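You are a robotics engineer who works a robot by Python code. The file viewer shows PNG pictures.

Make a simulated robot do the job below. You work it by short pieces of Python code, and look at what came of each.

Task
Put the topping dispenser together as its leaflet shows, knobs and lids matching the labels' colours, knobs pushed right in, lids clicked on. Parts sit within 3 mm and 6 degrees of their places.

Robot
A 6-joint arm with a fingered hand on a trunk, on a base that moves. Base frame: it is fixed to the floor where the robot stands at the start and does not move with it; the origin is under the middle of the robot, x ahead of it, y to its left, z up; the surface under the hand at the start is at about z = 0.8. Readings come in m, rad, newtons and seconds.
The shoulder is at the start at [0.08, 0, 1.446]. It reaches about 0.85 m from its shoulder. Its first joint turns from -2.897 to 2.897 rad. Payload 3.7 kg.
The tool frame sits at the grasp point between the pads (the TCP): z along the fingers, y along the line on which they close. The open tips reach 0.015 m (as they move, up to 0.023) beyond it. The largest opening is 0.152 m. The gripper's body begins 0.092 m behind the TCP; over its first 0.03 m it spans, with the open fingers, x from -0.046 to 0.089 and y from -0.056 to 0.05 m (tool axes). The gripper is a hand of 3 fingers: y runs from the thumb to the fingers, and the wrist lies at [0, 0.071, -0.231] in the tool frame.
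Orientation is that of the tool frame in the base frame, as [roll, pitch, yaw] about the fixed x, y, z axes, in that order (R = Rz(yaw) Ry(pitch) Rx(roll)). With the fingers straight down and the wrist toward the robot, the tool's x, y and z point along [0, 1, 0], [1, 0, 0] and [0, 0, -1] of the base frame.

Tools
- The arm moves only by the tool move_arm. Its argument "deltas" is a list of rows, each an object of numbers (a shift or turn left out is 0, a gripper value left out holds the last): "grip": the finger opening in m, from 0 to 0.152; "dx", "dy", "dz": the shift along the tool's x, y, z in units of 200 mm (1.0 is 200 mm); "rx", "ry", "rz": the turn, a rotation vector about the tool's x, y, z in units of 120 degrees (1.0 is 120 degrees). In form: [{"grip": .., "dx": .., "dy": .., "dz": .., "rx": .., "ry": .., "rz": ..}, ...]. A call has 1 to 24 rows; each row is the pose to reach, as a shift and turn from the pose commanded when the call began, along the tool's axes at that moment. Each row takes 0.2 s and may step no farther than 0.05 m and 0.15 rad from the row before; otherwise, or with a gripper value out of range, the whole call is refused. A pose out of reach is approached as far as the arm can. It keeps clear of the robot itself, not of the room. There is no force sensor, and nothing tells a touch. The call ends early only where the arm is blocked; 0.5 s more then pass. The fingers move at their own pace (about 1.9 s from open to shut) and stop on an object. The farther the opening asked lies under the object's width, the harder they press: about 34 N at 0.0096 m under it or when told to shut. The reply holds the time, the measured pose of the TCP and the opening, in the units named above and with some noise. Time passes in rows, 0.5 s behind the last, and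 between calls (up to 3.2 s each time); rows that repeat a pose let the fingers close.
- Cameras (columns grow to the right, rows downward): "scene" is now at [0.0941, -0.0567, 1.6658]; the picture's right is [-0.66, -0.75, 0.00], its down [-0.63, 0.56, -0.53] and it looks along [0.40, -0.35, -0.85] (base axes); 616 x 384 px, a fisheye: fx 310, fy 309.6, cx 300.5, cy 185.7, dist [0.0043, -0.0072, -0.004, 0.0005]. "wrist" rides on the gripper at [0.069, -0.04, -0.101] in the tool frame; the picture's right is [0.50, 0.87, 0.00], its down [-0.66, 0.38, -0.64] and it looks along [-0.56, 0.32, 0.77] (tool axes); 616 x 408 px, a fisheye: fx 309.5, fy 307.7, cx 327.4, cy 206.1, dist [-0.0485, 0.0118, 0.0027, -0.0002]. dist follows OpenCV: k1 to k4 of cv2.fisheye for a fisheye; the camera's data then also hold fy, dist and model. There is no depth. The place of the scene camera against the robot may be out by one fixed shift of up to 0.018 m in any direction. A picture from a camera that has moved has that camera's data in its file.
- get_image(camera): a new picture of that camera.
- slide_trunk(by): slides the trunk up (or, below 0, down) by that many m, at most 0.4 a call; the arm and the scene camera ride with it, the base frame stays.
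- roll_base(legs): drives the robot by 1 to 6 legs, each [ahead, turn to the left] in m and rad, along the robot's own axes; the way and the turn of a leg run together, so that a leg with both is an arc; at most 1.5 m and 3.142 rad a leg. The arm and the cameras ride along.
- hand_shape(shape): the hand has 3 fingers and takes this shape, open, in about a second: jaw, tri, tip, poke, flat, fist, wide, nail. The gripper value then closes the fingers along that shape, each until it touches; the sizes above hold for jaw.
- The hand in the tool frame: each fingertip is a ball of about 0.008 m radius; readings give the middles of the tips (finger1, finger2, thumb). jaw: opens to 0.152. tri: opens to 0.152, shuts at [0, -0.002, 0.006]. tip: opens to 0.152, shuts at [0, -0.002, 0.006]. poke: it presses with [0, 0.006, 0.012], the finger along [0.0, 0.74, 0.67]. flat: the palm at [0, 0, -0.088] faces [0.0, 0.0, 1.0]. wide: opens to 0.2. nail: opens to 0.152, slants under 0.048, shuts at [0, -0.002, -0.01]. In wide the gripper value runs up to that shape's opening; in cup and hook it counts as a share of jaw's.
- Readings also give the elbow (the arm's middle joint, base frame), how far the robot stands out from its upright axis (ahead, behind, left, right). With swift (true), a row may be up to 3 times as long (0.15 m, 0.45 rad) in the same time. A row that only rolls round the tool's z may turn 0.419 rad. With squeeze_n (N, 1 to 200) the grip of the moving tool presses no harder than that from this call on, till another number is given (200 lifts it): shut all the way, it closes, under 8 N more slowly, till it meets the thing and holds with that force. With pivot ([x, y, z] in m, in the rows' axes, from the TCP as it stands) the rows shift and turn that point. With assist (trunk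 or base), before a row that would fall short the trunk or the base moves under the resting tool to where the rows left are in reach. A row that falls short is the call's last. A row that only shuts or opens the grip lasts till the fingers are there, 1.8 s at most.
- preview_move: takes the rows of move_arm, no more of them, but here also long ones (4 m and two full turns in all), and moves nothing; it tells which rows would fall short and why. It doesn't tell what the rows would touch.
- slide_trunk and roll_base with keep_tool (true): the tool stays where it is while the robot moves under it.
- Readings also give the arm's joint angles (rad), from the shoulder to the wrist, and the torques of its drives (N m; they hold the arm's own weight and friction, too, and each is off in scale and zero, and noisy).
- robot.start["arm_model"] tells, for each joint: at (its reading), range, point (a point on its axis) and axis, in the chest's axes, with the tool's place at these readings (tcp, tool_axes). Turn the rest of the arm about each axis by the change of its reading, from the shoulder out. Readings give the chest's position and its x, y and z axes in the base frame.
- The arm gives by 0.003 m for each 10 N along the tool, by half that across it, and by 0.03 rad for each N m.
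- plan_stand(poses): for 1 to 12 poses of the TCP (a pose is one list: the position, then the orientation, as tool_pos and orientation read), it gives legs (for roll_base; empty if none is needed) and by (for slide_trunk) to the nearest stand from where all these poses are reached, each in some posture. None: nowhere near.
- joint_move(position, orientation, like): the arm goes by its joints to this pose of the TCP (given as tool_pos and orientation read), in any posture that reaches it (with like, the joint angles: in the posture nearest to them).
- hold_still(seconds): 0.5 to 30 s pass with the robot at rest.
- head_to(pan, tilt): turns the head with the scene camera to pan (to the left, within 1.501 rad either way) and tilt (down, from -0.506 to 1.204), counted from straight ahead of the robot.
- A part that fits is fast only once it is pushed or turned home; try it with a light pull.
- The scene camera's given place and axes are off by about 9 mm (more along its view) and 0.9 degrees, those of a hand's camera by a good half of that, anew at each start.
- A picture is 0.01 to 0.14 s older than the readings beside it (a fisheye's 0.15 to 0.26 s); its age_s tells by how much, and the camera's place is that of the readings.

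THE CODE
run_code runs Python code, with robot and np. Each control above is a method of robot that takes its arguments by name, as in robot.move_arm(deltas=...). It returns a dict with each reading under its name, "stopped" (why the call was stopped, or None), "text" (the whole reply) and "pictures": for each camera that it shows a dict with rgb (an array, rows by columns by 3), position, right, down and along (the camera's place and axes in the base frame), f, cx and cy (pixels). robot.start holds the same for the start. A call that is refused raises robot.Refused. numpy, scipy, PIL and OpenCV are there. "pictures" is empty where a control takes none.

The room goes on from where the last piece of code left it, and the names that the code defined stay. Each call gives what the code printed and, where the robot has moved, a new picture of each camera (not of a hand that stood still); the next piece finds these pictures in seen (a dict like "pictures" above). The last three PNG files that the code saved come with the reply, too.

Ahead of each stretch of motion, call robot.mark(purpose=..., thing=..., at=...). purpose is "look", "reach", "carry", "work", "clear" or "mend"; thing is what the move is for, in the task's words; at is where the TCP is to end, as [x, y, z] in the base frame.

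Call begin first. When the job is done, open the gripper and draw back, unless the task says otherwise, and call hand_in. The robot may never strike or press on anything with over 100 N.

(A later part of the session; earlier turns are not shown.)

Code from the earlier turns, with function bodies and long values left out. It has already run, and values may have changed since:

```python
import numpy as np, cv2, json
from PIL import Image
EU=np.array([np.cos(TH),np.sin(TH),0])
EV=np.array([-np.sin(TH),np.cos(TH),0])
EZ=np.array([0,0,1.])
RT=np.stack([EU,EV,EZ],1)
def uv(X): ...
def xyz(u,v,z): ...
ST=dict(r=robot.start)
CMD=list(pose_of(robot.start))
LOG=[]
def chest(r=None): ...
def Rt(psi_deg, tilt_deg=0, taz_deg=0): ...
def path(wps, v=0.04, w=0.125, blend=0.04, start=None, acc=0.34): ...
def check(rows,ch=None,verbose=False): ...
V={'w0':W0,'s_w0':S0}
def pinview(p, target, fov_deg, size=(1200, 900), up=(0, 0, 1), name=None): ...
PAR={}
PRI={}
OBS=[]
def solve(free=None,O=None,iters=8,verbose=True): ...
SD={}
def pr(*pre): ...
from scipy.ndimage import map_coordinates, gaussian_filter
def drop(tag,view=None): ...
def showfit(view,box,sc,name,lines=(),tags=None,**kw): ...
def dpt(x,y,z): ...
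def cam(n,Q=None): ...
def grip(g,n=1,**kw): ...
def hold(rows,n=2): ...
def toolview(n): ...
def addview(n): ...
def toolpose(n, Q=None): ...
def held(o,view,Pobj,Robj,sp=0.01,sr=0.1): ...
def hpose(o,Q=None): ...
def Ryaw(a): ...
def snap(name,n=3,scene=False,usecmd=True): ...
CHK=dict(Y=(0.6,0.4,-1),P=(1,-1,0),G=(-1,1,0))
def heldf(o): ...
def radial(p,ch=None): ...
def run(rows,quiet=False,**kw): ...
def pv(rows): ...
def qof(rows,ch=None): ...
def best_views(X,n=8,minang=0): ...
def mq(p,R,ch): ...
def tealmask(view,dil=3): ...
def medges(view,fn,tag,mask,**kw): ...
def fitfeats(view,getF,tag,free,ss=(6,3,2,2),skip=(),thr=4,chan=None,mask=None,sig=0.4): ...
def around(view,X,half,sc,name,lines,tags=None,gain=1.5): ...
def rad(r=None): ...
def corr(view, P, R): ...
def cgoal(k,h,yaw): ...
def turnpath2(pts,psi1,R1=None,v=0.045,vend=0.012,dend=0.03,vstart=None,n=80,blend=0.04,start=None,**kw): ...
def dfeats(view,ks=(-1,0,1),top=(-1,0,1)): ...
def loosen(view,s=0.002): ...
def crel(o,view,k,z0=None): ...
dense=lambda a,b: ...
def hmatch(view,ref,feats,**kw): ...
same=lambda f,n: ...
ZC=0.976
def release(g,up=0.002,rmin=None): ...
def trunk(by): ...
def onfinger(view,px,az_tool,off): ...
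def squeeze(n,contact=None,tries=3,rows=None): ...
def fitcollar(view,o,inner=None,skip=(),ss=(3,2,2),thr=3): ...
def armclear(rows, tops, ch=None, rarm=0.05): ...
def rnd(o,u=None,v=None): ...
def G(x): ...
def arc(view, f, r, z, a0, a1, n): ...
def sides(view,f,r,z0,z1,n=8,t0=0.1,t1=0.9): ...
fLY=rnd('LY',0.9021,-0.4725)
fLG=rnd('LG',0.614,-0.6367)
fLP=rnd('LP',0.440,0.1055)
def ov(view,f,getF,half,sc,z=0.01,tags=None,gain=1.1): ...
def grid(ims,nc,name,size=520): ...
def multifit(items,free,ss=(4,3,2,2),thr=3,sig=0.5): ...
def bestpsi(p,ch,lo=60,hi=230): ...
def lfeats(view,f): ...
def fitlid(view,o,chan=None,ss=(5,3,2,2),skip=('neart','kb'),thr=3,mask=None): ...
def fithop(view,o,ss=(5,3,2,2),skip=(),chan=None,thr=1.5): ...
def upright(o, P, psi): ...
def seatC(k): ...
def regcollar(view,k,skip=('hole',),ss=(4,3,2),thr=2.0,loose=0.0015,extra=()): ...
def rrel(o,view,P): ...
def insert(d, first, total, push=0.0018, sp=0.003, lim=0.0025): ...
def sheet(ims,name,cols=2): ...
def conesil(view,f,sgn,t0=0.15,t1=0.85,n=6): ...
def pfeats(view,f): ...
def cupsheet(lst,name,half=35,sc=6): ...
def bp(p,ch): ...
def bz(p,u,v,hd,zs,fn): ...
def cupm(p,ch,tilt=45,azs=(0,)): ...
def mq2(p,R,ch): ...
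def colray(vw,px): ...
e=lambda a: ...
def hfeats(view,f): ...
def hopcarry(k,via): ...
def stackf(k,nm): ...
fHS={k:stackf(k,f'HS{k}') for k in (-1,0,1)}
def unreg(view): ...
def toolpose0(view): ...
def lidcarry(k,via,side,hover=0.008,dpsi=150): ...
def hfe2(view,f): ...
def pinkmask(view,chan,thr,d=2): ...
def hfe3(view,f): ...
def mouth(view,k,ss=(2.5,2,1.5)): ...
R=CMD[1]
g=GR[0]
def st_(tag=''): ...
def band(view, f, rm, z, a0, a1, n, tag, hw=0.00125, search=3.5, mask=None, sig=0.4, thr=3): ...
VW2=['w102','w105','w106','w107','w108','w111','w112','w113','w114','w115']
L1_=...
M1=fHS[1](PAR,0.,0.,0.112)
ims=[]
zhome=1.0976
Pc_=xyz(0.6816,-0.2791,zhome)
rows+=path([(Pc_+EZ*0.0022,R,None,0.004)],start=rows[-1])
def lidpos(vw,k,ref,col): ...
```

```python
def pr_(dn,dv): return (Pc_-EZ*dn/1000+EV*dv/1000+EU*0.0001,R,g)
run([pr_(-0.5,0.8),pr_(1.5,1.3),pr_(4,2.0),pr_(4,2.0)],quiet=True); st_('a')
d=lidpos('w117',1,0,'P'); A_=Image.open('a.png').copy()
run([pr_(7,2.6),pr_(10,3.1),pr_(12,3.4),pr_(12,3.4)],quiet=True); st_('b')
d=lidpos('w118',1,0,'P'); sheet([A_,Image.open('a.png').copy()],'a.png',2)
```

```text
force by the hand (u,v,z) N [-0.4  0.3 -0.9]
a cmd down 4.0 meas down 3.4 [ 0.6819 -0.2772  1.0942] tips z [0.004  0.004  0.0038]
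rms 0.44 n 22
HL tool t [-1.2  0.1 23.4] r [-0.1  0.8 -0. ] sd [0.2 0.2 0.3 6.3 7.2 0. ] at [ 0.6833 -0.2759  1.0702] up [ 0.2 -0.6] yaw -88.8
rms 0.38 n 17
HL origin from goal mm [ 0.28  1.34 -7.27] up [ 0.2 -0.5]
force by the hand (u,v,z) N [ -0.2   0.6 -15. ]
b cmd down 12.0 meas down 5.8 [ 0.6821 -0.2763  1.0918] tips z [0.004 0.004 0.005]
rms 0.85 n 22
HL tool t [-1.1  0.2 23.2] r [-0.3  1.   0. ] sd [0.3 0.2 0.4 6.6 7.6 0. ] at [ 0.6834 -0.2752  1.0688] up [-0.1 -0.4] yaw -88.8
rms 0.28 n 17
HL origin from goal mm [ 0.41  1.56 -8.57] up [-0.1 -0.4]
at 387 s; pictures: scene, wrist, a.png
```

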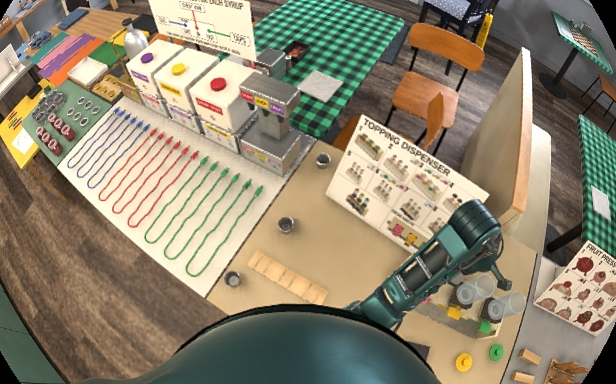

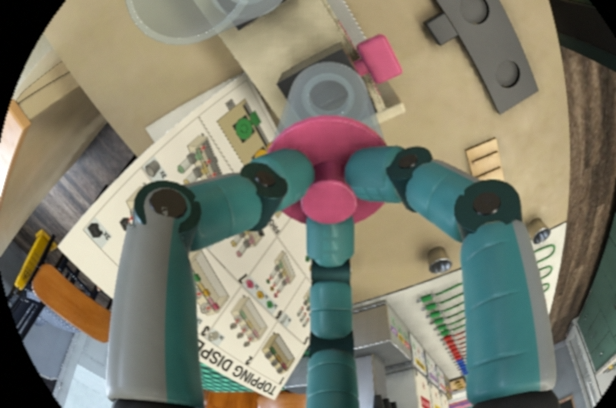

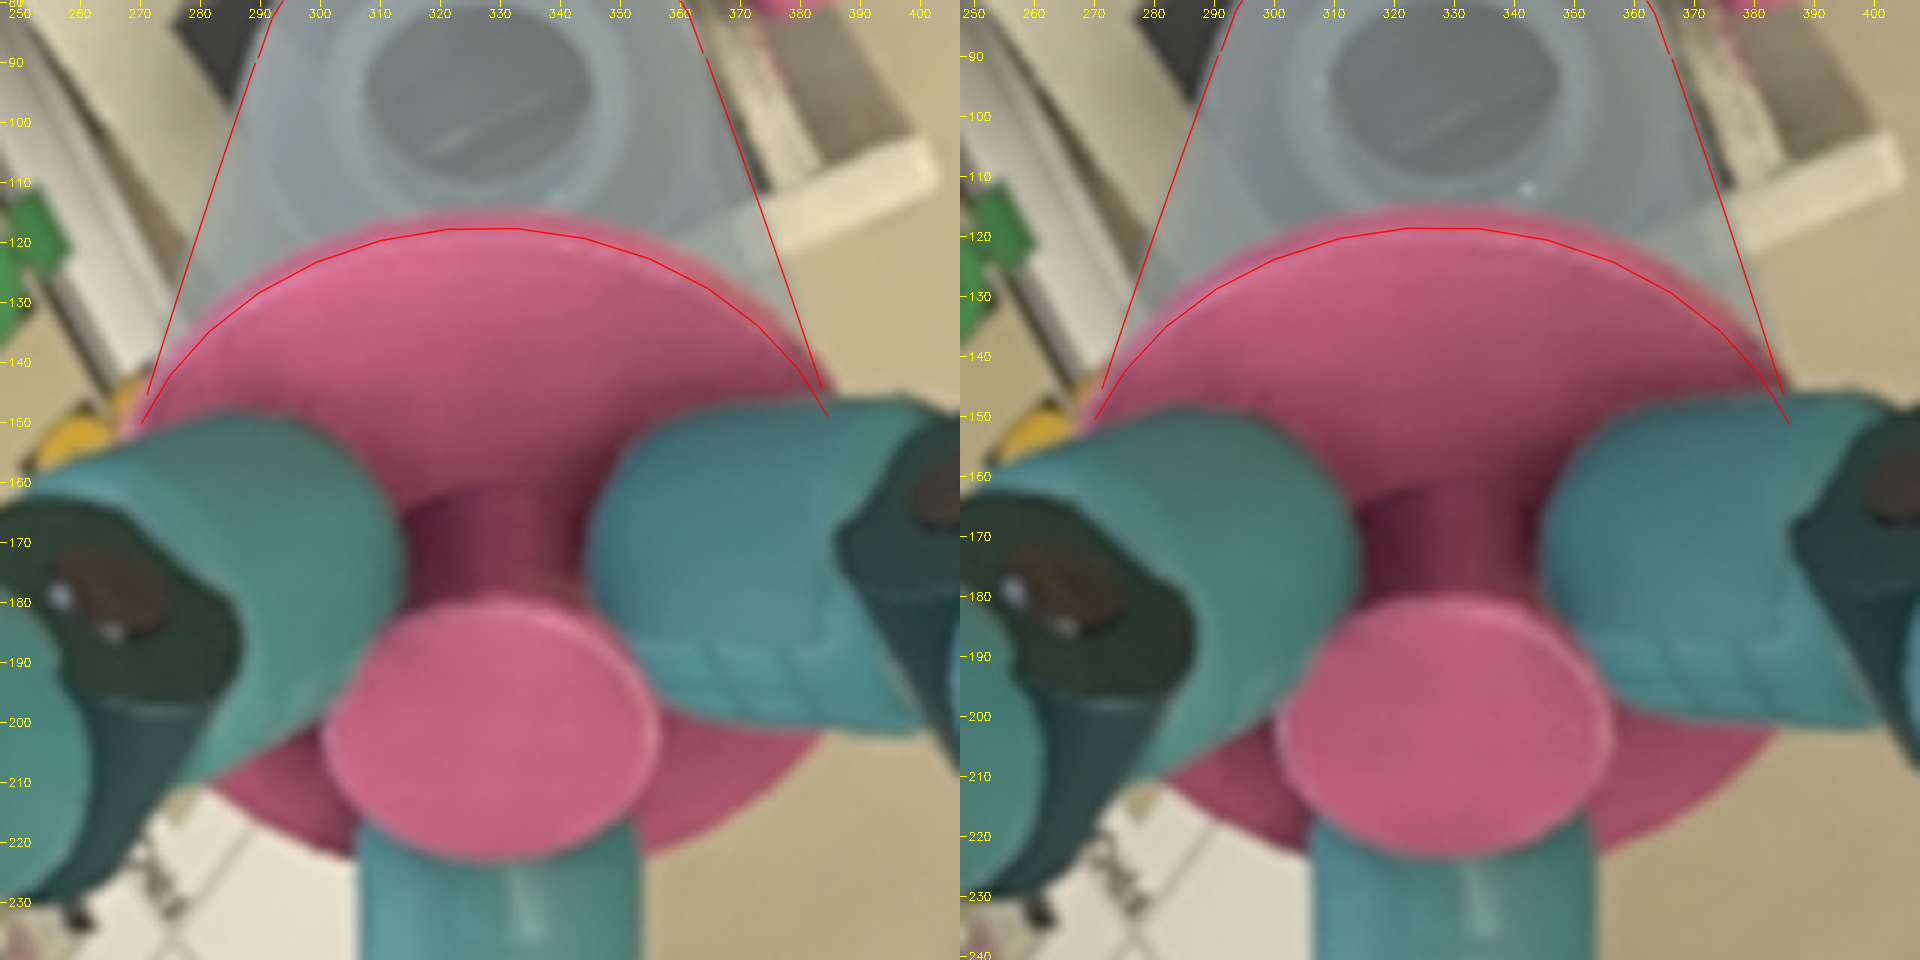

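```python
run([pr_(15,3.4),pr_(15,3.4)],quiet=True); st_('press')
snap('w119',usecmd=False)
run([pr_(10,2.8),pr_(6,2.2),pr_(2.0,2.0),pr_(2.0,2.0)],quiet=True); st_('pull')
d=lidpos('w120',1,0,'P')
ims=[Image.fromarray(showfit(vw,(255,30,405,200),6,None,[],tags=[],sharp=0.4,gain=1.3)) for vw in ('w119','w120')]
sheet(ims,'a.png',2)
```

```text
force by the hand (u,v,z) N [  0.2  -0.8 -19.4]
press cmd down 15.0 meas down 5.9 [ 0.6821 -0.2763  1.0917] tips z [0.004 0.004 0.005]
force by the hand (u,v,z) N [-0.7  0.5  1.8]
pull cmd down 2.0 meas down 2.0 [ 0.682  -0.2797  1.0956] tips z [0.004  0.004  0.0038]
rms 0.66 n 22
HL tool t [-1.1  0.1 23.4] r [-0.2  0.8 -0. ] sd [0.2 0.2 0.3 6.4 7.2 0. ] at [ 0.6831 -0.2772  1.0725] up [ 0.3 -0.7] yaw -88.8
rms 0.26 n 17
HL origin from goal mm [ 0.06  0.31 -5.23] up [ 0.3 -0.7]
at 389 s; pictures: scene, wrist, a.png
```

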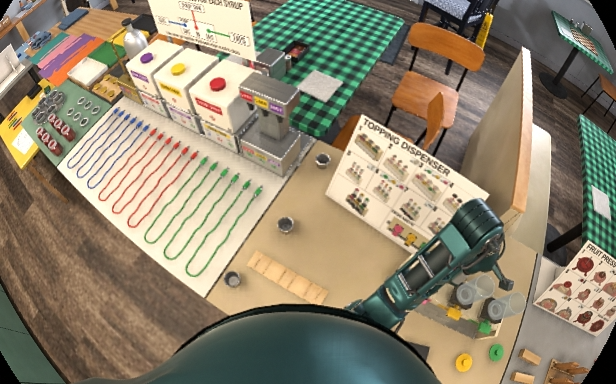

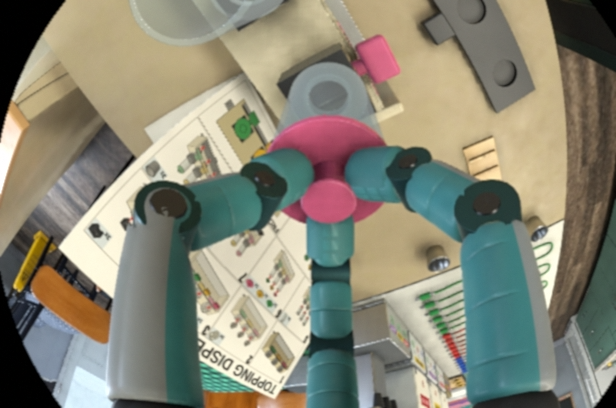

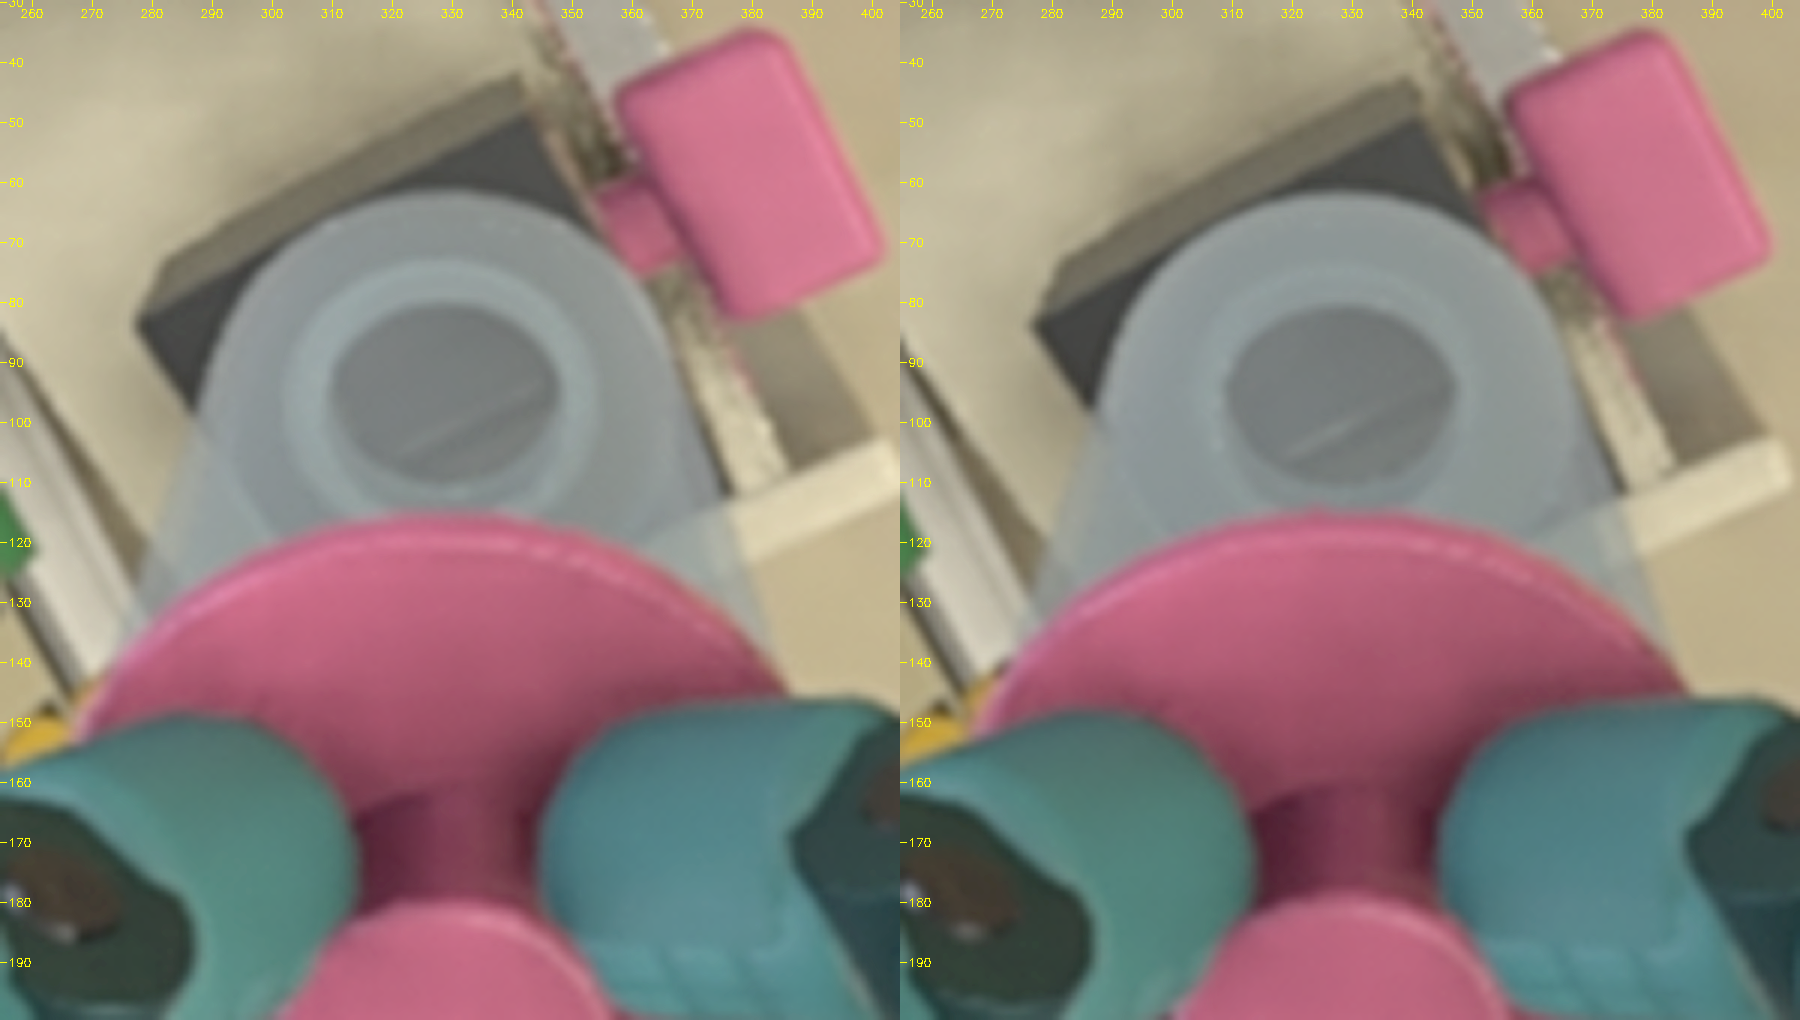

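```python
def hopintool(vw,ref):
    addview(vw); tv=toolview(vw); P,R=toolpose(ref); t,Rh=hpose('HL')
    held('HX',ref,P+R@t+EZ*(0.0055-0.112),Ryaw(0),sr=(0.01,0.01,1e-5)); f=heldf('HX'); mk=tealmask(vw,2)
    for s in (4,2,1.5):
        drop('HX',tv); F=hfeats(tv,f); F.pop('top')
        for k,fn in F.items(): medges(tv,fn,'HX',mk,search=s,thr=1.5,sig=0.3)
        solve(lambda n:n.startswith('HX.'),[x for x in OBS if x['tag']=='HX' and x['view']==tv],verbose=False)
    print(vw,'hopper in tool',np.round(hpose('HX')[0]*1000,1),'top',np.round(f(PAR,0.,0.,0.112)*1000,1),'sd z',round(SD['HX.t2']*1000,1))
for vw in ('w115','w116','w114','w117','w118','w119','w120'): hopintool(vw,'w118')
```

```text
w115 hopper in tool [ -0.8  -0.2 136.5] top [ 0.3 -0.7 24.5] sd z 1.0
w116 hopper in tool [ -2.1  -0.3 134.5] top [-0.9 -0.9 22.5] sd z 1.0
w114 hopper in tool [ -2.4   3.  130.7] top [-1.   0.3 18.8] sd z 0.9
w117 hopper in tool [ -0.   -1.2 127.4] top [ 1.1 -2.1 15.4] sd z 1.0
w118 hopper in tool [  1.2  -0.2 125.7] top [ 1.5 -1.5 13.7] sd z 1.0
w119 hopper in tool [1.300e+00 1.000e-01 1.254e+02] top [ 1.7 -1.6 13.4] sd z 0.9
w120 hopper in tool [  1.8  -0.3 122.2] top [ 1.6 -2.1 10.2] sd z 0.9
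at 389 s; pictures: none, as the robot has not moved
```

```python
def widths(vw):
    img=V[vw]['rgb'].astype(float); b=img[...,2]-img[...,0]; out=[]
    for y,(xl,xr) in ((124,(278.5,378)),(128,(277.5,379.5)),(131,(276.5,380.5))):
        e=[]
        for x0,sg in ((xl,1),(xr,-1)):
            xs=np.arange(x0-5,x0+5,0.1); p=np.mean([map_coordinates(b,[np.full_like(xs,y+dy),xs-sg*0.3*dy],order=3) for dy in (-1,0,1)],0); gq=sg*(p[12:]-p[:-12]); e.append(xs[6:-6][gq.argmax()])
        out.append((round(e[0],1),round(e[1],1),round(e[1]-e[0],1)))
    return out
for vw in ('w115','w116','w114','w117','w118','w119','w120'): print(vw,[tuple(map(float,o)) for o in widths(vw)], V[vw]['rgb'][66:72,320:340].mean((0,1)).round(0),V[vw]['rgb'][92:100,356:362].mean((0,1)).round(0),V[vw]['rgb'][92:100,295:301].mean((0,1)).round(0))
```

```text
w115 [(278.3, 377.1, 98.8), (277.0, 378.6, 101.6), (276.3, 380.1, 103.8)] [115. 123. 122.] [120. 126. 122.] [117. 126. 128.]
w116 [(277.7, 374.6, 96.9), (276.1, 376.5, 100.4), (275.3, 378.5, 103.2)] [121. 128. 126.] [129. 136. 131.] [123. 133. 135.]
w114 [(281.5, 376.8, 95.3), (280.1, 378.5, 98.4), (277.7, 379.8, 102.1)] [104. 109. 106.] [124. 132. 129.] [116. 124. 125.]
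w117 [(276.6, 377.2, 100.6), (275.2, 378.4, 103.2), (274.2, 379.8, 105.6)] [119. 127. 125.] [124. 130. 126.] [128. 139. 141.]
w118 [(277.8, 378.6, 100.8), (276.7, 379.4, 102.7), (275.2, 381.4, 106.2)] [110. 117. 116.] [113. 118. 115.] [112. 121. 122.]
w119 [(278.1, 379.0, 100.9), (277.1, 380.0, 102.9), (276.2, 381.6, 105.4)] [116. 124. 122.] [121. 127. 123.] [120. 129. 131.]
w120 [(277.7, 378.3, 100.6), (276.6, 379.7, 103.1), (275.4, 380.9, 105.5)] [120. 129. 128.] [122. 130. 126.] [120. 131. 132.]
at 389 s; pictures: none, as the robot has not moved
```

```python
run([pr_(4.5,2.2),pr_(7.5,2.4),pr_(8,2.4)],quiet=True); st_('reseat')
robot.mark(purpose='clear',thing='pink lid',at=[float(x) for x in CMD[0]+EZ*0.032])
release(0.031,up=0.003); run(hold(path([(CMD[0]+EZ*0.031,None,None,0.015)]),1)); snap('w121',usecmd=False); addview('w121')
showfit('w121',(235,20,425,220),5,'a.png',[],tags=[],sharp=0.4,gain=1.3);
```

```text
force by the hand (u,v,z) N [-0.4  0.1 -4.6]
reseat cmd down 8.0 meas down 5.7 [ 0.6824 -0.2783  1.0919] tips z [0.004  0.004  0.0038]
released [0.01876646 0.01849378 0.01980025]
t 391.6 uvz [ 0.6816 -0.2779  1.1231] psi 121.0 zdir [ 0.002 -0.001 -1.   ] w 0.0316 stopped None
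   meas-cmd mm [-0.1 -1.2 -0.5] deg [-0.05 -0.1   0.18] q [0.826, 0.325, 0.0, 2.183, -0.412, -1.885, -2.766] tq [0.03, 10.48, -0.68, 3.86, -0.26, 0.44, -0.16] chest z 1.4752
   tips [[0.0202, 0.0121, 0.0063], [-0.0196, 0.0121, 0.0058], [-0.0002, -0.0235, 0.0059]]
at 392 s; pictures: scene, wrist, a.png
```

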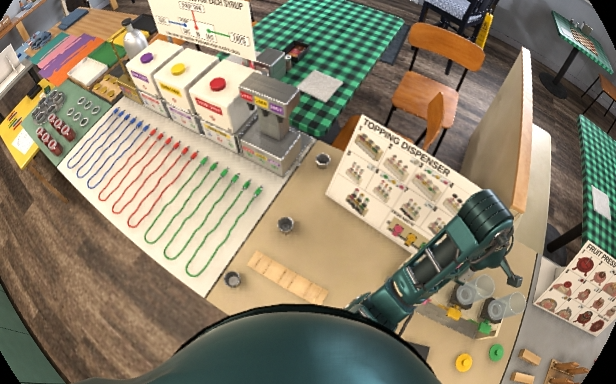

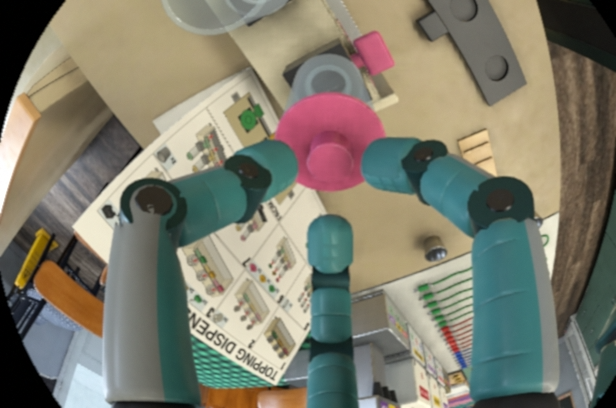

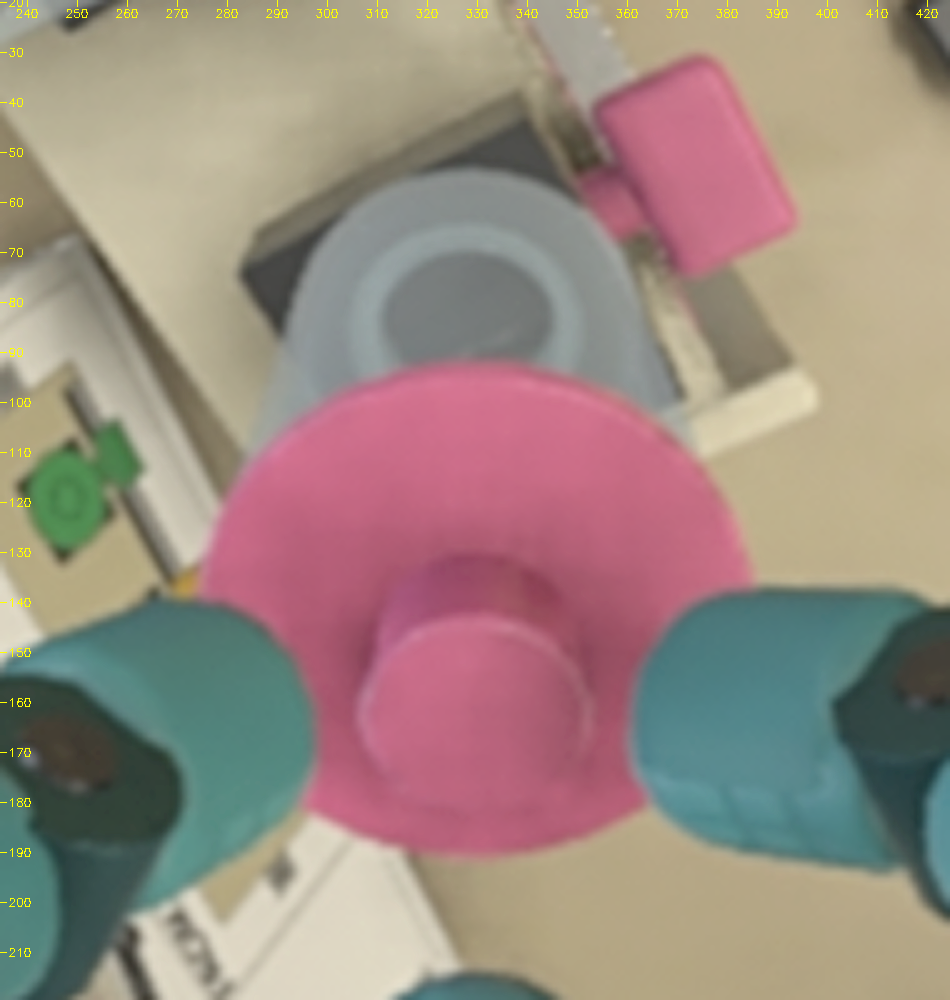

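```python
fLS={}
for k in (1,0,-1):
    fLS[k]=stackf(k,f'LS{k}'); PAR[f'LS{k}.z']=1.0688-ZC; PRI[f'LS{k}.z']=(1.0688-ZC,0.003)
vw='w121'
for it in range(2):
    drop('rim0',vw); band(vw,fHS[0],'Hp.rm','Hp.z1',0,352,45,'rim0',hw=0.0013,mask=tealmask(vw,3),search=4 if it==0 else 2.5,thr=5)
    solve(lambda n:n.split('.')[0]==vw,[o for o in OBS if o['tag']=='rim0' and o['view']==vw],verbose=it==1)
pr(vw+'.t')
FL=fitfeats(vw,lambda v_:lfeats(v_,fLS[1]),'LS1',lambda n:n in('LS1.x','LS1.y'),ss=(5,3,2,2),thr=3,chan=CHK['P'],skip=('neart','kb','kt')); print('z fixed',fLS[1](PAR,0.,0.,0.)@RT)
FL=fitfeats(vw,lambda v_:lfeats(v_,fLS[1]),'LS1',lambda n:n in('LS1.x','LS1.y','LS1.z'),ss=(2,2),thr=3,chan=CHK['P'],skip=('neart','kb','kt')); print('z free',fLS[1](PAR,0.,0.,0.)@RT)
showfit('w121',(235,20,425,220),5,'a.png',FL,tags=['LS1'],sharp=0.4,gain=1.3)
print(toolpose(vw)[0]@RT, fHS[1](PAR,0.,0.,0.112)@RT)
# how hard were the knobs pushed?
for i,(p,R_,r_) in enumerate(LOG):
    if 'tool_pos' in r_:
        e=(np.array(r_['tool_pos'])-p)@RT*1000
        if np.abs(e).max()>3: print(i,r_['clock'],np.round(p@RT,3),e.round(1))
```

```text
rms 0.29 n 16
w121.t0=-0.7(0.3)  w121.t1=-0.4(0.2)  w121.t2=-0.2(0.5)
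rms 1.64 n 26
  off w121 LS1 [ 1.5 -0.3]
z fixed [ 0.68272519 -0.27583672  1.0688    ]
rms 0.93 n 26
  off w121 LS1 [1.7 0. ]
z free [ 0.68216179 -0.27682457  1.07079504]
[ 0.68194266 -0.27808553  1.12386714] [ 0.68283845 -0.27760393  1.0776    ]
23 64.7 [ 0.607 -0.218  1.   ] [-2.6 -0.4 -4.1]
37 96.0 [ 0.627 -0.384  0.949] [-5.5  0.8 -0.1]
38 97.9 [ 0.632 -0.384  0.949] [-8.8  0.4 -0.3]
40 102.4 [ 0.639 -0.384  0.949] [-15.9   1.4  -0.7]
51 152.3 [ 0.905 -0.57   0.813] [-2.2 -1.5  3.3]
52 155.2 [ 0.905 -0.57   0.813] [-2.6 -1.4  3.2]
55 164.8 [ 0.554 -0.489  0.945] [0.  2.1 5.1]
56 166.0 [ 0.562 -0.492  0.941] [0.6 0.  5.4]
57 168.7 [ 0.578 -0.492  0.941] [-1.5  0.5  6.1]
58 171.1 [ 0.62  -0.492  0.941] [-3.6  0.6  4.7]
59 171.6 [ 0.622 -0.492  0.941] [-5.4  0.5  4.5]
60 173.2 [ 0.621 -0.492  0.941] [-1.6  0.1  5.9]
61 173.5 [ 0.621 -0.492  0.941] [-1.7  0.   5.8]
62 175.3 [ 0.616 -0.492  0.981] [-2.1 -2.8  5.3]
64 184.2 [ 0.531 -0.676  0.851] [-3.7 -1.3 -0.2]
69 194.4 [ 0.502 -0.505  0.905] [ -2.6 -19.8   0.8]
70 195.7 [ 0.557 -0.278  0.945] [ -50.4 -216.8  -35.8]
73 204.2 [ 0.623 -0.279  0.946] [-3.8  0.3  0.3]
78 211.1 [ 0.625 -0.384  0.957] [1.2 1.1 3.7]
83 226.6 [ 0.681 -0.497  0.982] [1.1 3.2 0.1]
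87 232.8 [ 0.679 -0.497  0.967] [3.9 1.1 0. ]
88 233.5 [ 0.679 -0.497  0.967] [ 3.7  1.4 -0.3]
97 256.0 [ 0.647 -0.387  0.966] [4.2 3.2 4. ]
100 260.7 [ 0.795 -0.637  0.933] [3.5 4.  0.4]
101 265.2 [ 0.792 -0.639  0.828] [ 3.5  2.7 -0.4]
127 336.7 [ 0.684 -0.382  1.065] [-0.9 -0.8  4.4]
136 354.9 [ 0.684 -0.276  1.072] [-1.5 -0.6  3.3]
150 380.0 [ 0.682 -0.279  1.089] [-0.6 -2.2  8.4]
154 387.0 [ 0.682 -0.276  1.086] [ 0.4 -0.6  6.2]
155 387.5 [ 0.682 -0.276  1.083] [ 0.4 -0.6  9.1]
at 392 s; pictures: a.png
```

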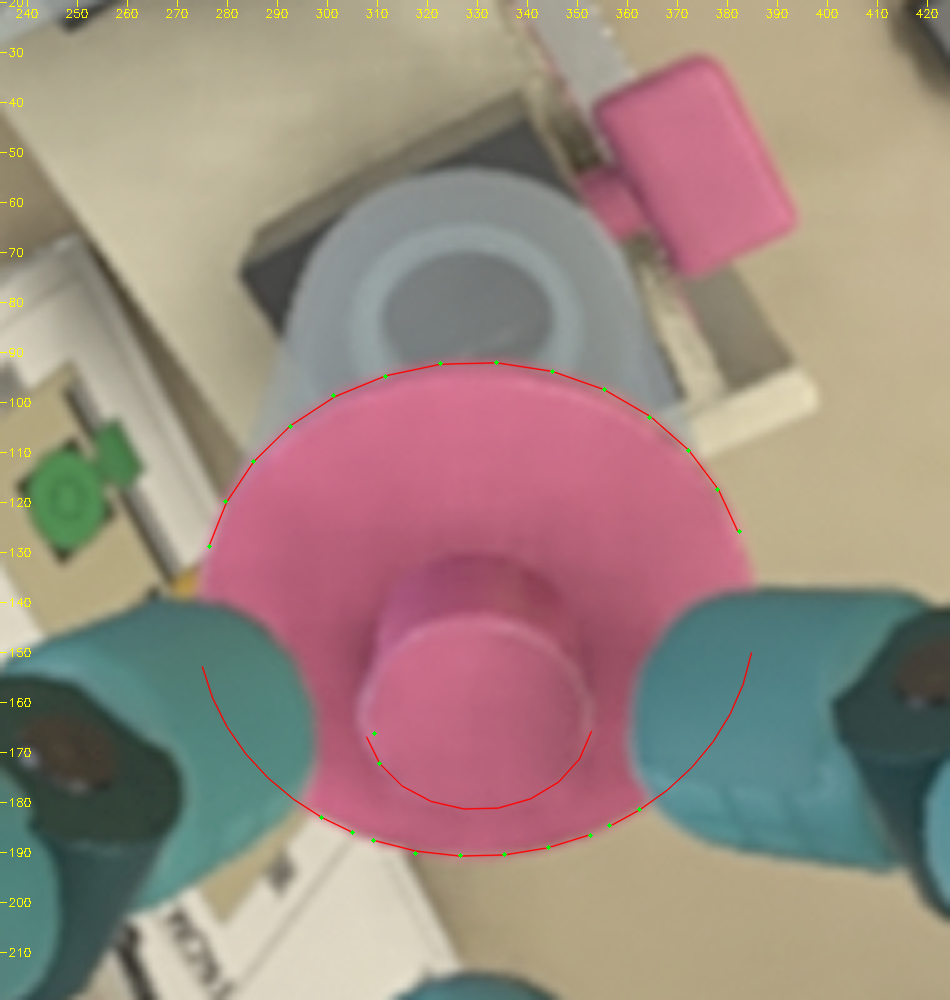

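```python
TOPS=[(dpt(0,0.105,1.095),0.03),(dpt(0,0,1.078),0.028),(dpt(0,-0.105,1.078),0.028)]
pL=fLY(PAR,0.,0.,0.0243); ch=chest(); a0=radial(pL,ch); print(a0,[(d_,mq(pL,Rt(a0+d_),ch)) for d_ in range(120,171,10)])
psi=a0+152
rows=hold(turnpath2([xyz(0.60,-0.30,1.12),xyz(0.545,-0.50,0.99),pL+EZ*0.07,pL+EZ*0.033],psi,Rt(psi),t0=0.0,t1=0.8,m=0.05,v=0.045,vend=0.012,dend=0.03,vstart=0.02,blend=0.07),2); check(rows); r_=pv(rows)
print(qof(rows)[:,1].round(2)); print(armclear(rows,TOPS))
def handpts(p,R,g):
    # (centre, radius) of balls that cover the hand
    r=g/2+0.0085; kr=np.interp(r,[0.008,0.014,0.026,0.047,0.085],[0.047,0.0505,0.058,0.0685,0.08]); kz=np.interp(r,[0.008,0.014,0.026,0.047,0.085],[-0.044,-0.046,-0.049,-0.053,-0.056]); dr=r+np.interp(r,[0.008,0.047],[0.015,0.008]); out=[]
    for a in (30,150,270):
        e=np.array([np.cos(np.radians(a)),np.sin(np.radians(a)),0]); K=[e*r+[0,0,0.006],e*dr+[0,0,-0.019],e*kr+[0,0,kz],e*0.036+[0,0,-0.092]]
        for i in range(3):
            for t in np.linspace(0,1,5): out.append(np.r_[K[i]*(1-t)+K[i+1]*t,0.008+0.0025*min(1,i+t)])
    for z in (-0.098,-0.11,-0.125,-0.14):
        for a in np.radians(np.arange(0,360,15)): out.append([0.044*np.cos(a),0.044*np.sin(a),z,0.006])
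    for rr in (0.06,0.075,0.086): out.append([0.866*rr,-0.5*rr,-0.105,0.014])
    out=np.array(out); return p+out[:,:3]@R.T,out[:,3]
def dbox():
    B=[(-0.050,0.058,s*0.1576,s*0.168,0.80,0.923) for s in (1,-1)]+[(-0.0336,0.058,-0.168,0.168,0.8966,0.923)]
    for k in (1,0,-1): B+=[(-0.061,-0.03,k*.105-0.019,k*.105+0.019,0.934,0.951),(-0.029,0.029,k*.105-0.03,k*.105+0.03,0.92,0.977),(-0.029,0.029,k*.105-0.029,k*.105+0.029,0.97,LTOP[k])]
    return np.array([[b[0],b[1],min(b[2:4]),max(b[2:4]),b[4],b[5]] for b in B])
LTOP={1:1.095,0:1.078,-1:1.078}
def dloc(X):
    O=dpt(0,0,0); ex=dpt(1,0,0)-O; ey=dpt(0,1,0)-O; return (X-O)@np.stack([ex,ey,EZ],1)
def handclear(rows,B=None,each=False):
    B=dbox() if B is None else B; out=[]
    for p,R,g in rows:
        X,r=handpts(p,R,g); Y=dloc(X); D=np.linalg.norm(np.maximum(np.maximum(B[None,:,0::2]-Y[:,None],Y[:,None]-B[None,:,1::2]),0),axis=2)-r[:,None]
        i,j=np.unravel_index(D.argmin(),D.shape); out.append((round(float(D.min()*1000),1),int(i),int(j)))
    return out if each else (min(out),int(np.argmin([o[0] for o in out])))
print(handclear(rows,each=True))
```

```text
-65.59388529007829 [(120, -9), (130, -9), (140, 0.15), (150, 0.32), (160, 0.4), (170, 0.26)]
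psi 120.8 -> 86.4 max tilt 0.0
rows 17 min margin 0.08 max joint step 0.22 lowest elbow 1.14 end q [ 1.49  0.45  0.88 -0.51 -0.79 -2.31]
preview: every row is in reach
fingertips at the last pose, as now bent (base frame): [[0.353, -0.655, 0.853], [0.39, -0.669, 0.853], [0.359, -0.696, 0.853]]
[0.32 0.3  0.24 0.19 0.17 0.18 0.2  0.24 0.29 0.34 0.39 0.43 0.44 0.45
 0.45 0.45 0.45]
(0.051, array([ 0.5489, -0.5354,  0.8797]), array([ 0.6813, -0.4893,  1.078 ]))
[(14.4, 0, 5), (13.9, 15, 5), (13.7, 15, 5), (29.7, 16, 5), (35.0, 22, 5), (36.8, 23, 8), (34.1, 24, 8), (43.7, 24, 8), (44.7, 24, 11), (29.9, 21, 9), (10.4, 24, 9), (10.8, 24, 9), (16.0, 26, 9), (18.4, 26, 9), (19.4, 26, 9), (19.4, 26, 9), (19.4, 26, 9)]
at 392 s; pictures: scene, wrist
```

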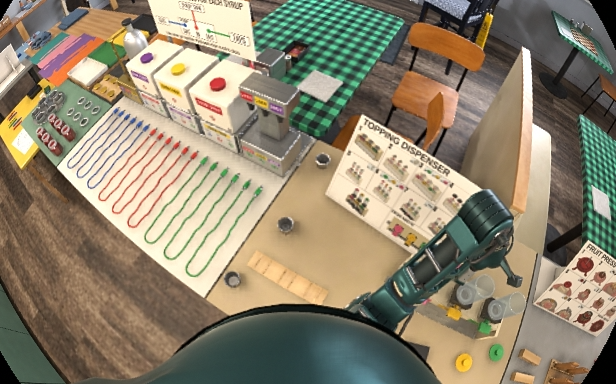

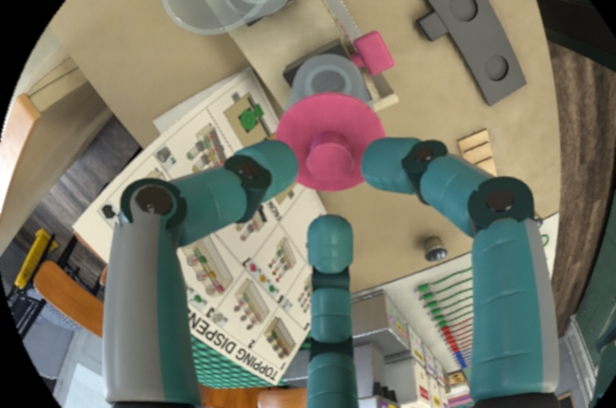

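```python
psi=a0+157
rows=hold(turnpath2([xyz(0.59,-0.30,1.12),xyz(0.53,-0.50,0.99),pL+EZ*0.08-EU*0.014,pL+EZ*0.033],psi,Rt(psi),t0=0.0,t1=0.8,m=0.05,v=0.045,vend=0.012,dend=0.03,vstart=0.02,blend=0.07),2); assert check(rows); r_=pv(rows)
print([o[0] for o in handclear(rows,each=True)])
robot.mark(purpose='reach',thing='yellow lid',at=[float(x) for x in pL])
run(rows); snap('w122',usecmd=False); addview('w122')
FL=fitfeats('w122',lambda v_:lfeats(v_,fLY),'LYf',lambda n:n in('LY.u','LY.v'),ss=(6,3,2,2),thr=3,chan=CHK['Y'],skip=('neart','kb','kt'))
print(PAR['LY.u'],PAR['LY.v'],uv(toolpose('w122')[0]))
around('w122',fLY(PAR,0.,0.,0.01),100,4,'a.png',FL,tags=['LYf'],gain=1.2);
```

```text
psi 120.8 -> 91.4 max tilt 0.0
rows 18 min margin 0.08 max joint step 0.22 lowest elbow 1.14 end q [ 1.51  0.44  0.91 -0.44 -0.75 -2.45]
preview: every row is in reach
fingertips at the last pose, as now bent (base frame): [[0.352, -0.656, 0.853], [0.39, -0.667, 0.853], [0.361, -0.696, 0.853]]
[14.5, 14.0, 13.1, 32.8, 43.9, 48.1, 47.8, 52.1, 61.0, 58.5, 37.3, 23.0, 18.9, 20.1, 20.5, 20.9, 20.9, 20.9]
t 395.3 uvz [ 0.5483 -0.536   0.8592] psi 91.3 zdir [ 0.001 -0.004 -1.   ] w 0.0317 stopped None
   meas-cmd mm [-0.6 -0.6  0.3] deg [-0.2  -0.06 -0.09] q [1.506, 0.442, 0.0, 0.897, -0.442, -0.742, -2.438] tq [0.39, 12.07, -0.66, 4.72, -0.23, 0.4, -0.15] chest z 1.4752
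   tips [[0.0202, 0.0121, 0.0063], [-0.0196, 0.0121, 0.0058], [-0.0002, -0.0235, 0.0059]]
rms 1.65 n 30
  off w122 LYf [ 1.   1.2  1.7 -0.5 -0.8 -1.1]
0.5503480820877801 -0.534143159046126 [ 0.5485 -0.5355  0.8591]
at 395 s; pictures: scene, wrist, a.png
```

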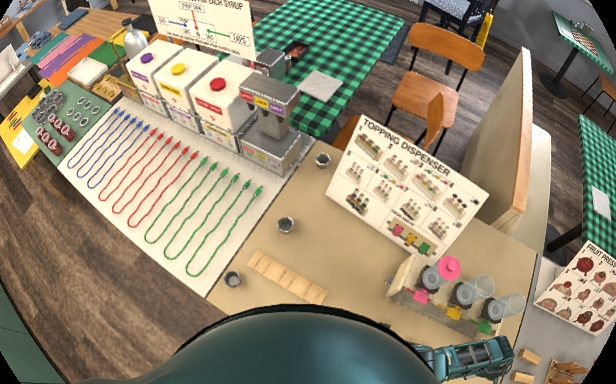

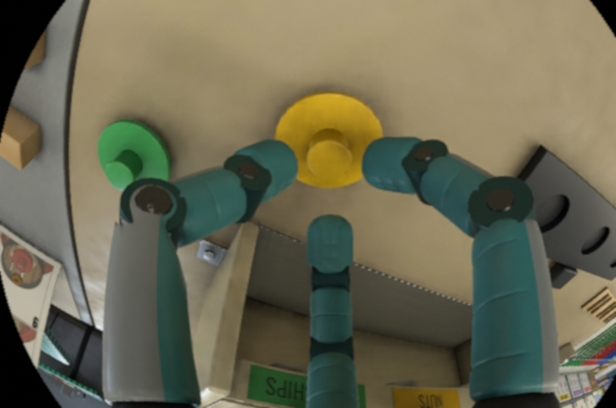

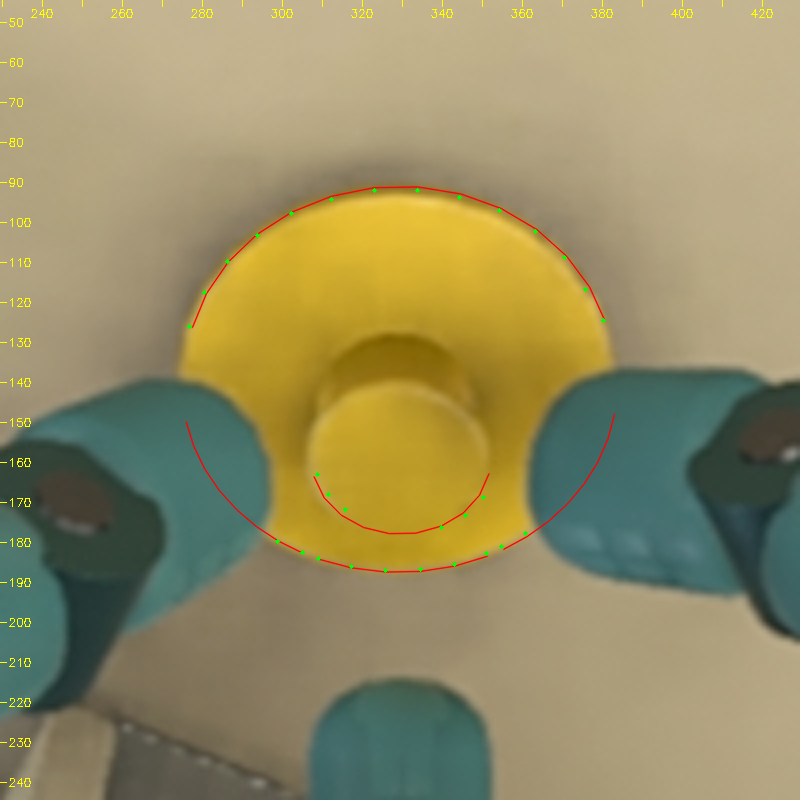

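```python
pL=fLY(PAR,0.,0.,0.0247); P_,R_=corr('w122',pL,Rt(psi))
run(hold(path([(P_,R_,None,0.01)]),1),quiet=True)
grip(0.021,1,quiet=True,squeeze_n=14); grip(0.004,2); print(rad())
snap('w123',usecmd=False); addview('w123'); held('HL','w123',fLY(PAR,0.,0.,0.0003),Ryaw(0),sr=(0.015,0.015,1e-5)); FL=fitlid('w123','HL',CHK['Y'],skip=('neart','kb','kt'))
around('t_w123',heldf('HL')(PAR,0.,0.,0.01),100,4,'a.png',FL,tags=['HL'],gain=1.2)
pinview(cam('w123'),dpt(0,-0.06,0.84),85,size=(1300,800),name='b.png');
```

```text
t 399.1 uvz [ 0.5508 -0.5348  0.8255] psi 91.5 zdir [-0.005  0.005 -1.   ] w 0.0224 stopped None
   meas-cmd mm [-0.  -0.7 -0.6] deg [0.1  0.17 0.  ] q [1.501, 0.546, 0.0, 0.572, -0.581, -0.56, -2.262] tq [-0.23, 13.33, -0.35, 4.04, -0.31, 0.3, -0.04] chest z 1.4752
   tips [[0.0138, 0.0081, 0.0054], [-0.013, 0.0084, 0.0043], [0.0001, -0.0179, 0.004]]
[0.01600156 0.01547773 0.01790028]
rms 1.17 n 22
  off t_w123 HL [1.  0.3 0.1 2. ]
HL tool t [-1.1 -0.1 24. ] r [ 0.9 -0.8  0. ] sd [0.2 0.2 0.4 6.5 7.1 0. ] at [ 0.5514 -0.5339  0.8025] up [-0.8 -0.9] yaw -0.0
at 399 s; pictures: scene, wrist, a.png, b.png
```

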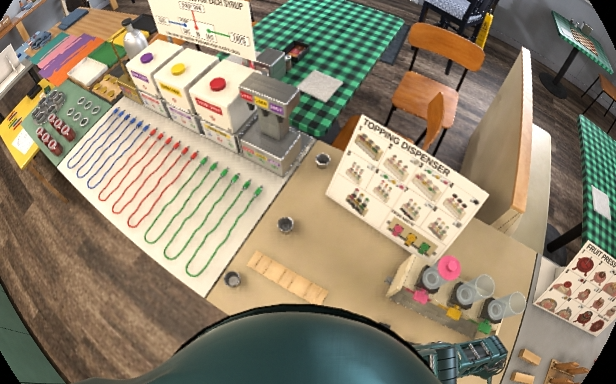

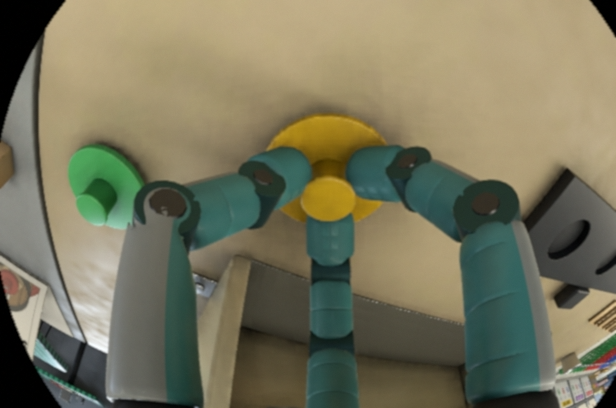

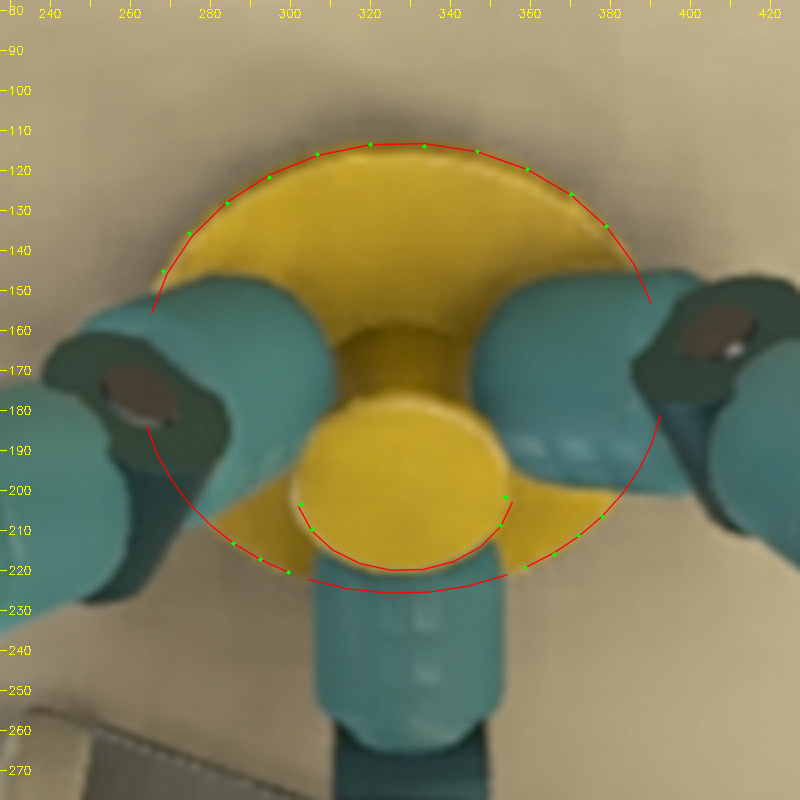

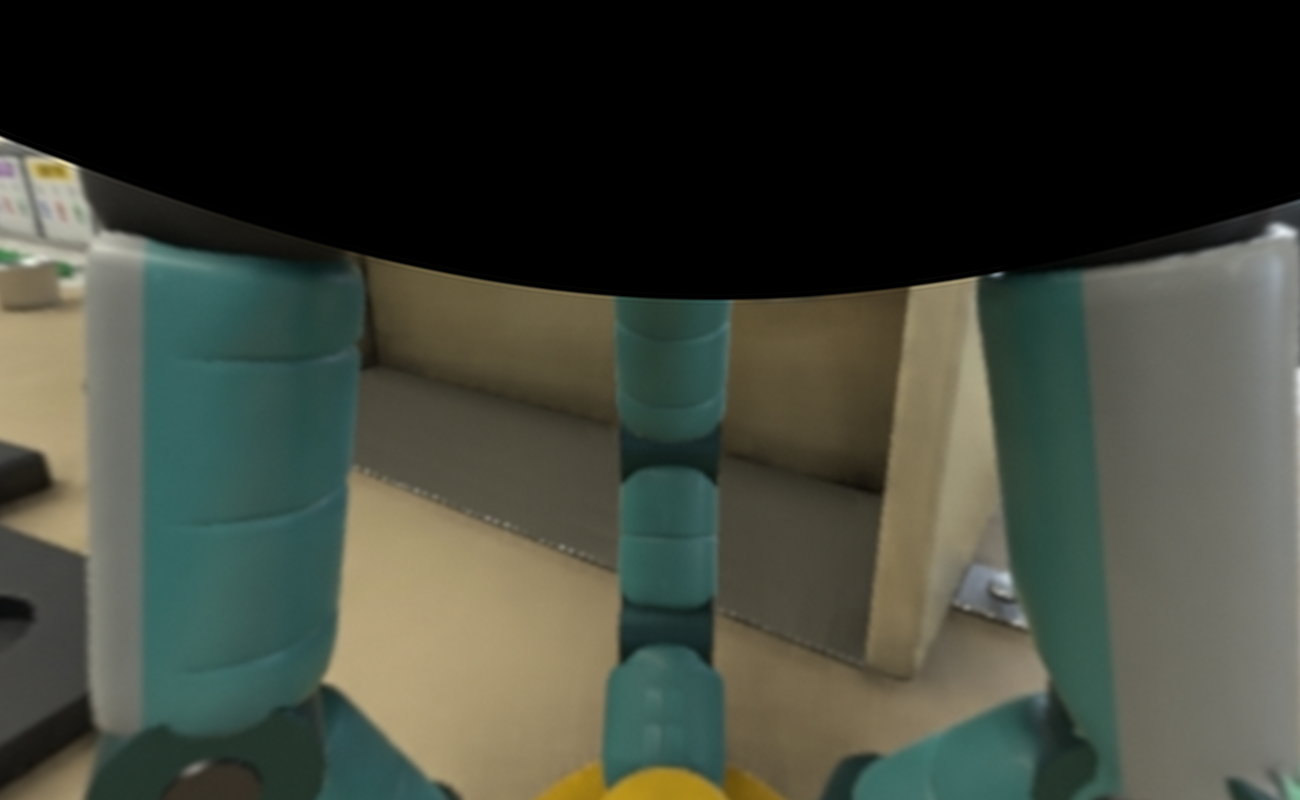

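```python
def lidcarry(pg,via,side,dpsi=150,first=None):
    ch=chest(); ps=radial(pg,ch)+dpsi; t,_=hpose('HL'); R=Rt(ps); P=pg-R@t
    pts=[CMD[0]+(EZ*0.04 if first is None else first)]+via+[P+EZ*0.012+side,P+EZ*0.012,P]
    rows=hold(turnpath2(pts,ps,R,t0=0.1,t1=0.85,m=0.05,v=0.045,vend=0.008,dend=0.025,vstart=0.015,blend=0.05),3); ok=check(rows)
    print([((p+R_@t)@RT).round(3).tolist() for p,R_,g in rows[::2]])
    print(armclear(rows,TOPS),[o[0] for o in handclear(rows,each=True)]); r_=pv(rows)
    assert ok and 'every row' in r_['text']
    return rows
rows=lidcarry(xyz(0.6838,-0.3816,1.0795),[xyz(0.53,-0.50,0.98),xyz(0.56,-0.42,1.10)],-EU*0.075,first=EZ*0.05-EU*0.006)
```

```text
psi 91.5 -> 109.1 max tilt 0.0
rows 19 min margin 0.12 max joint step 0.29 lowest elbow 1.15 end q [ 1.05  0.42  1.91 -0.38 -1.72 -2.71]
[[0.551, -0.534, 0.805], [0.547, -0.533, 0.839], [0.536, -0.511, 0.922], [0.542, -0.472, 0.998], [0.563, -0.424, 1.066], [0.629, -0.382, 1.091], [0.679, -0.382, 1.089], [0.684, -0.382, 1.081], [0.684, -0.382, 1.08], [0.684, -0.382, 1.08]]
(0.054, array([ 0.5505, -0.5341,  0.8288]), array([ 0.6813, -0.4893,  1.078 ])) [24.7, 25.7, 27.3, 28.5, 49.9, 68.0, 66.9, 61.5, 67.9, 54.5, 28.0, 23.3, 21.3, 16.5, 12.8, 11.5, 11.5, 11.5, 11.5]
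preview: every row is in reach
fingertips at the last pose, as now bent (base frame): [[0.526, -0.558, 1.098], [0.553, -0.557, 1.099], [0.541, -0.584, 1.098]]
at 399 s; pictures: scene, wrist
```

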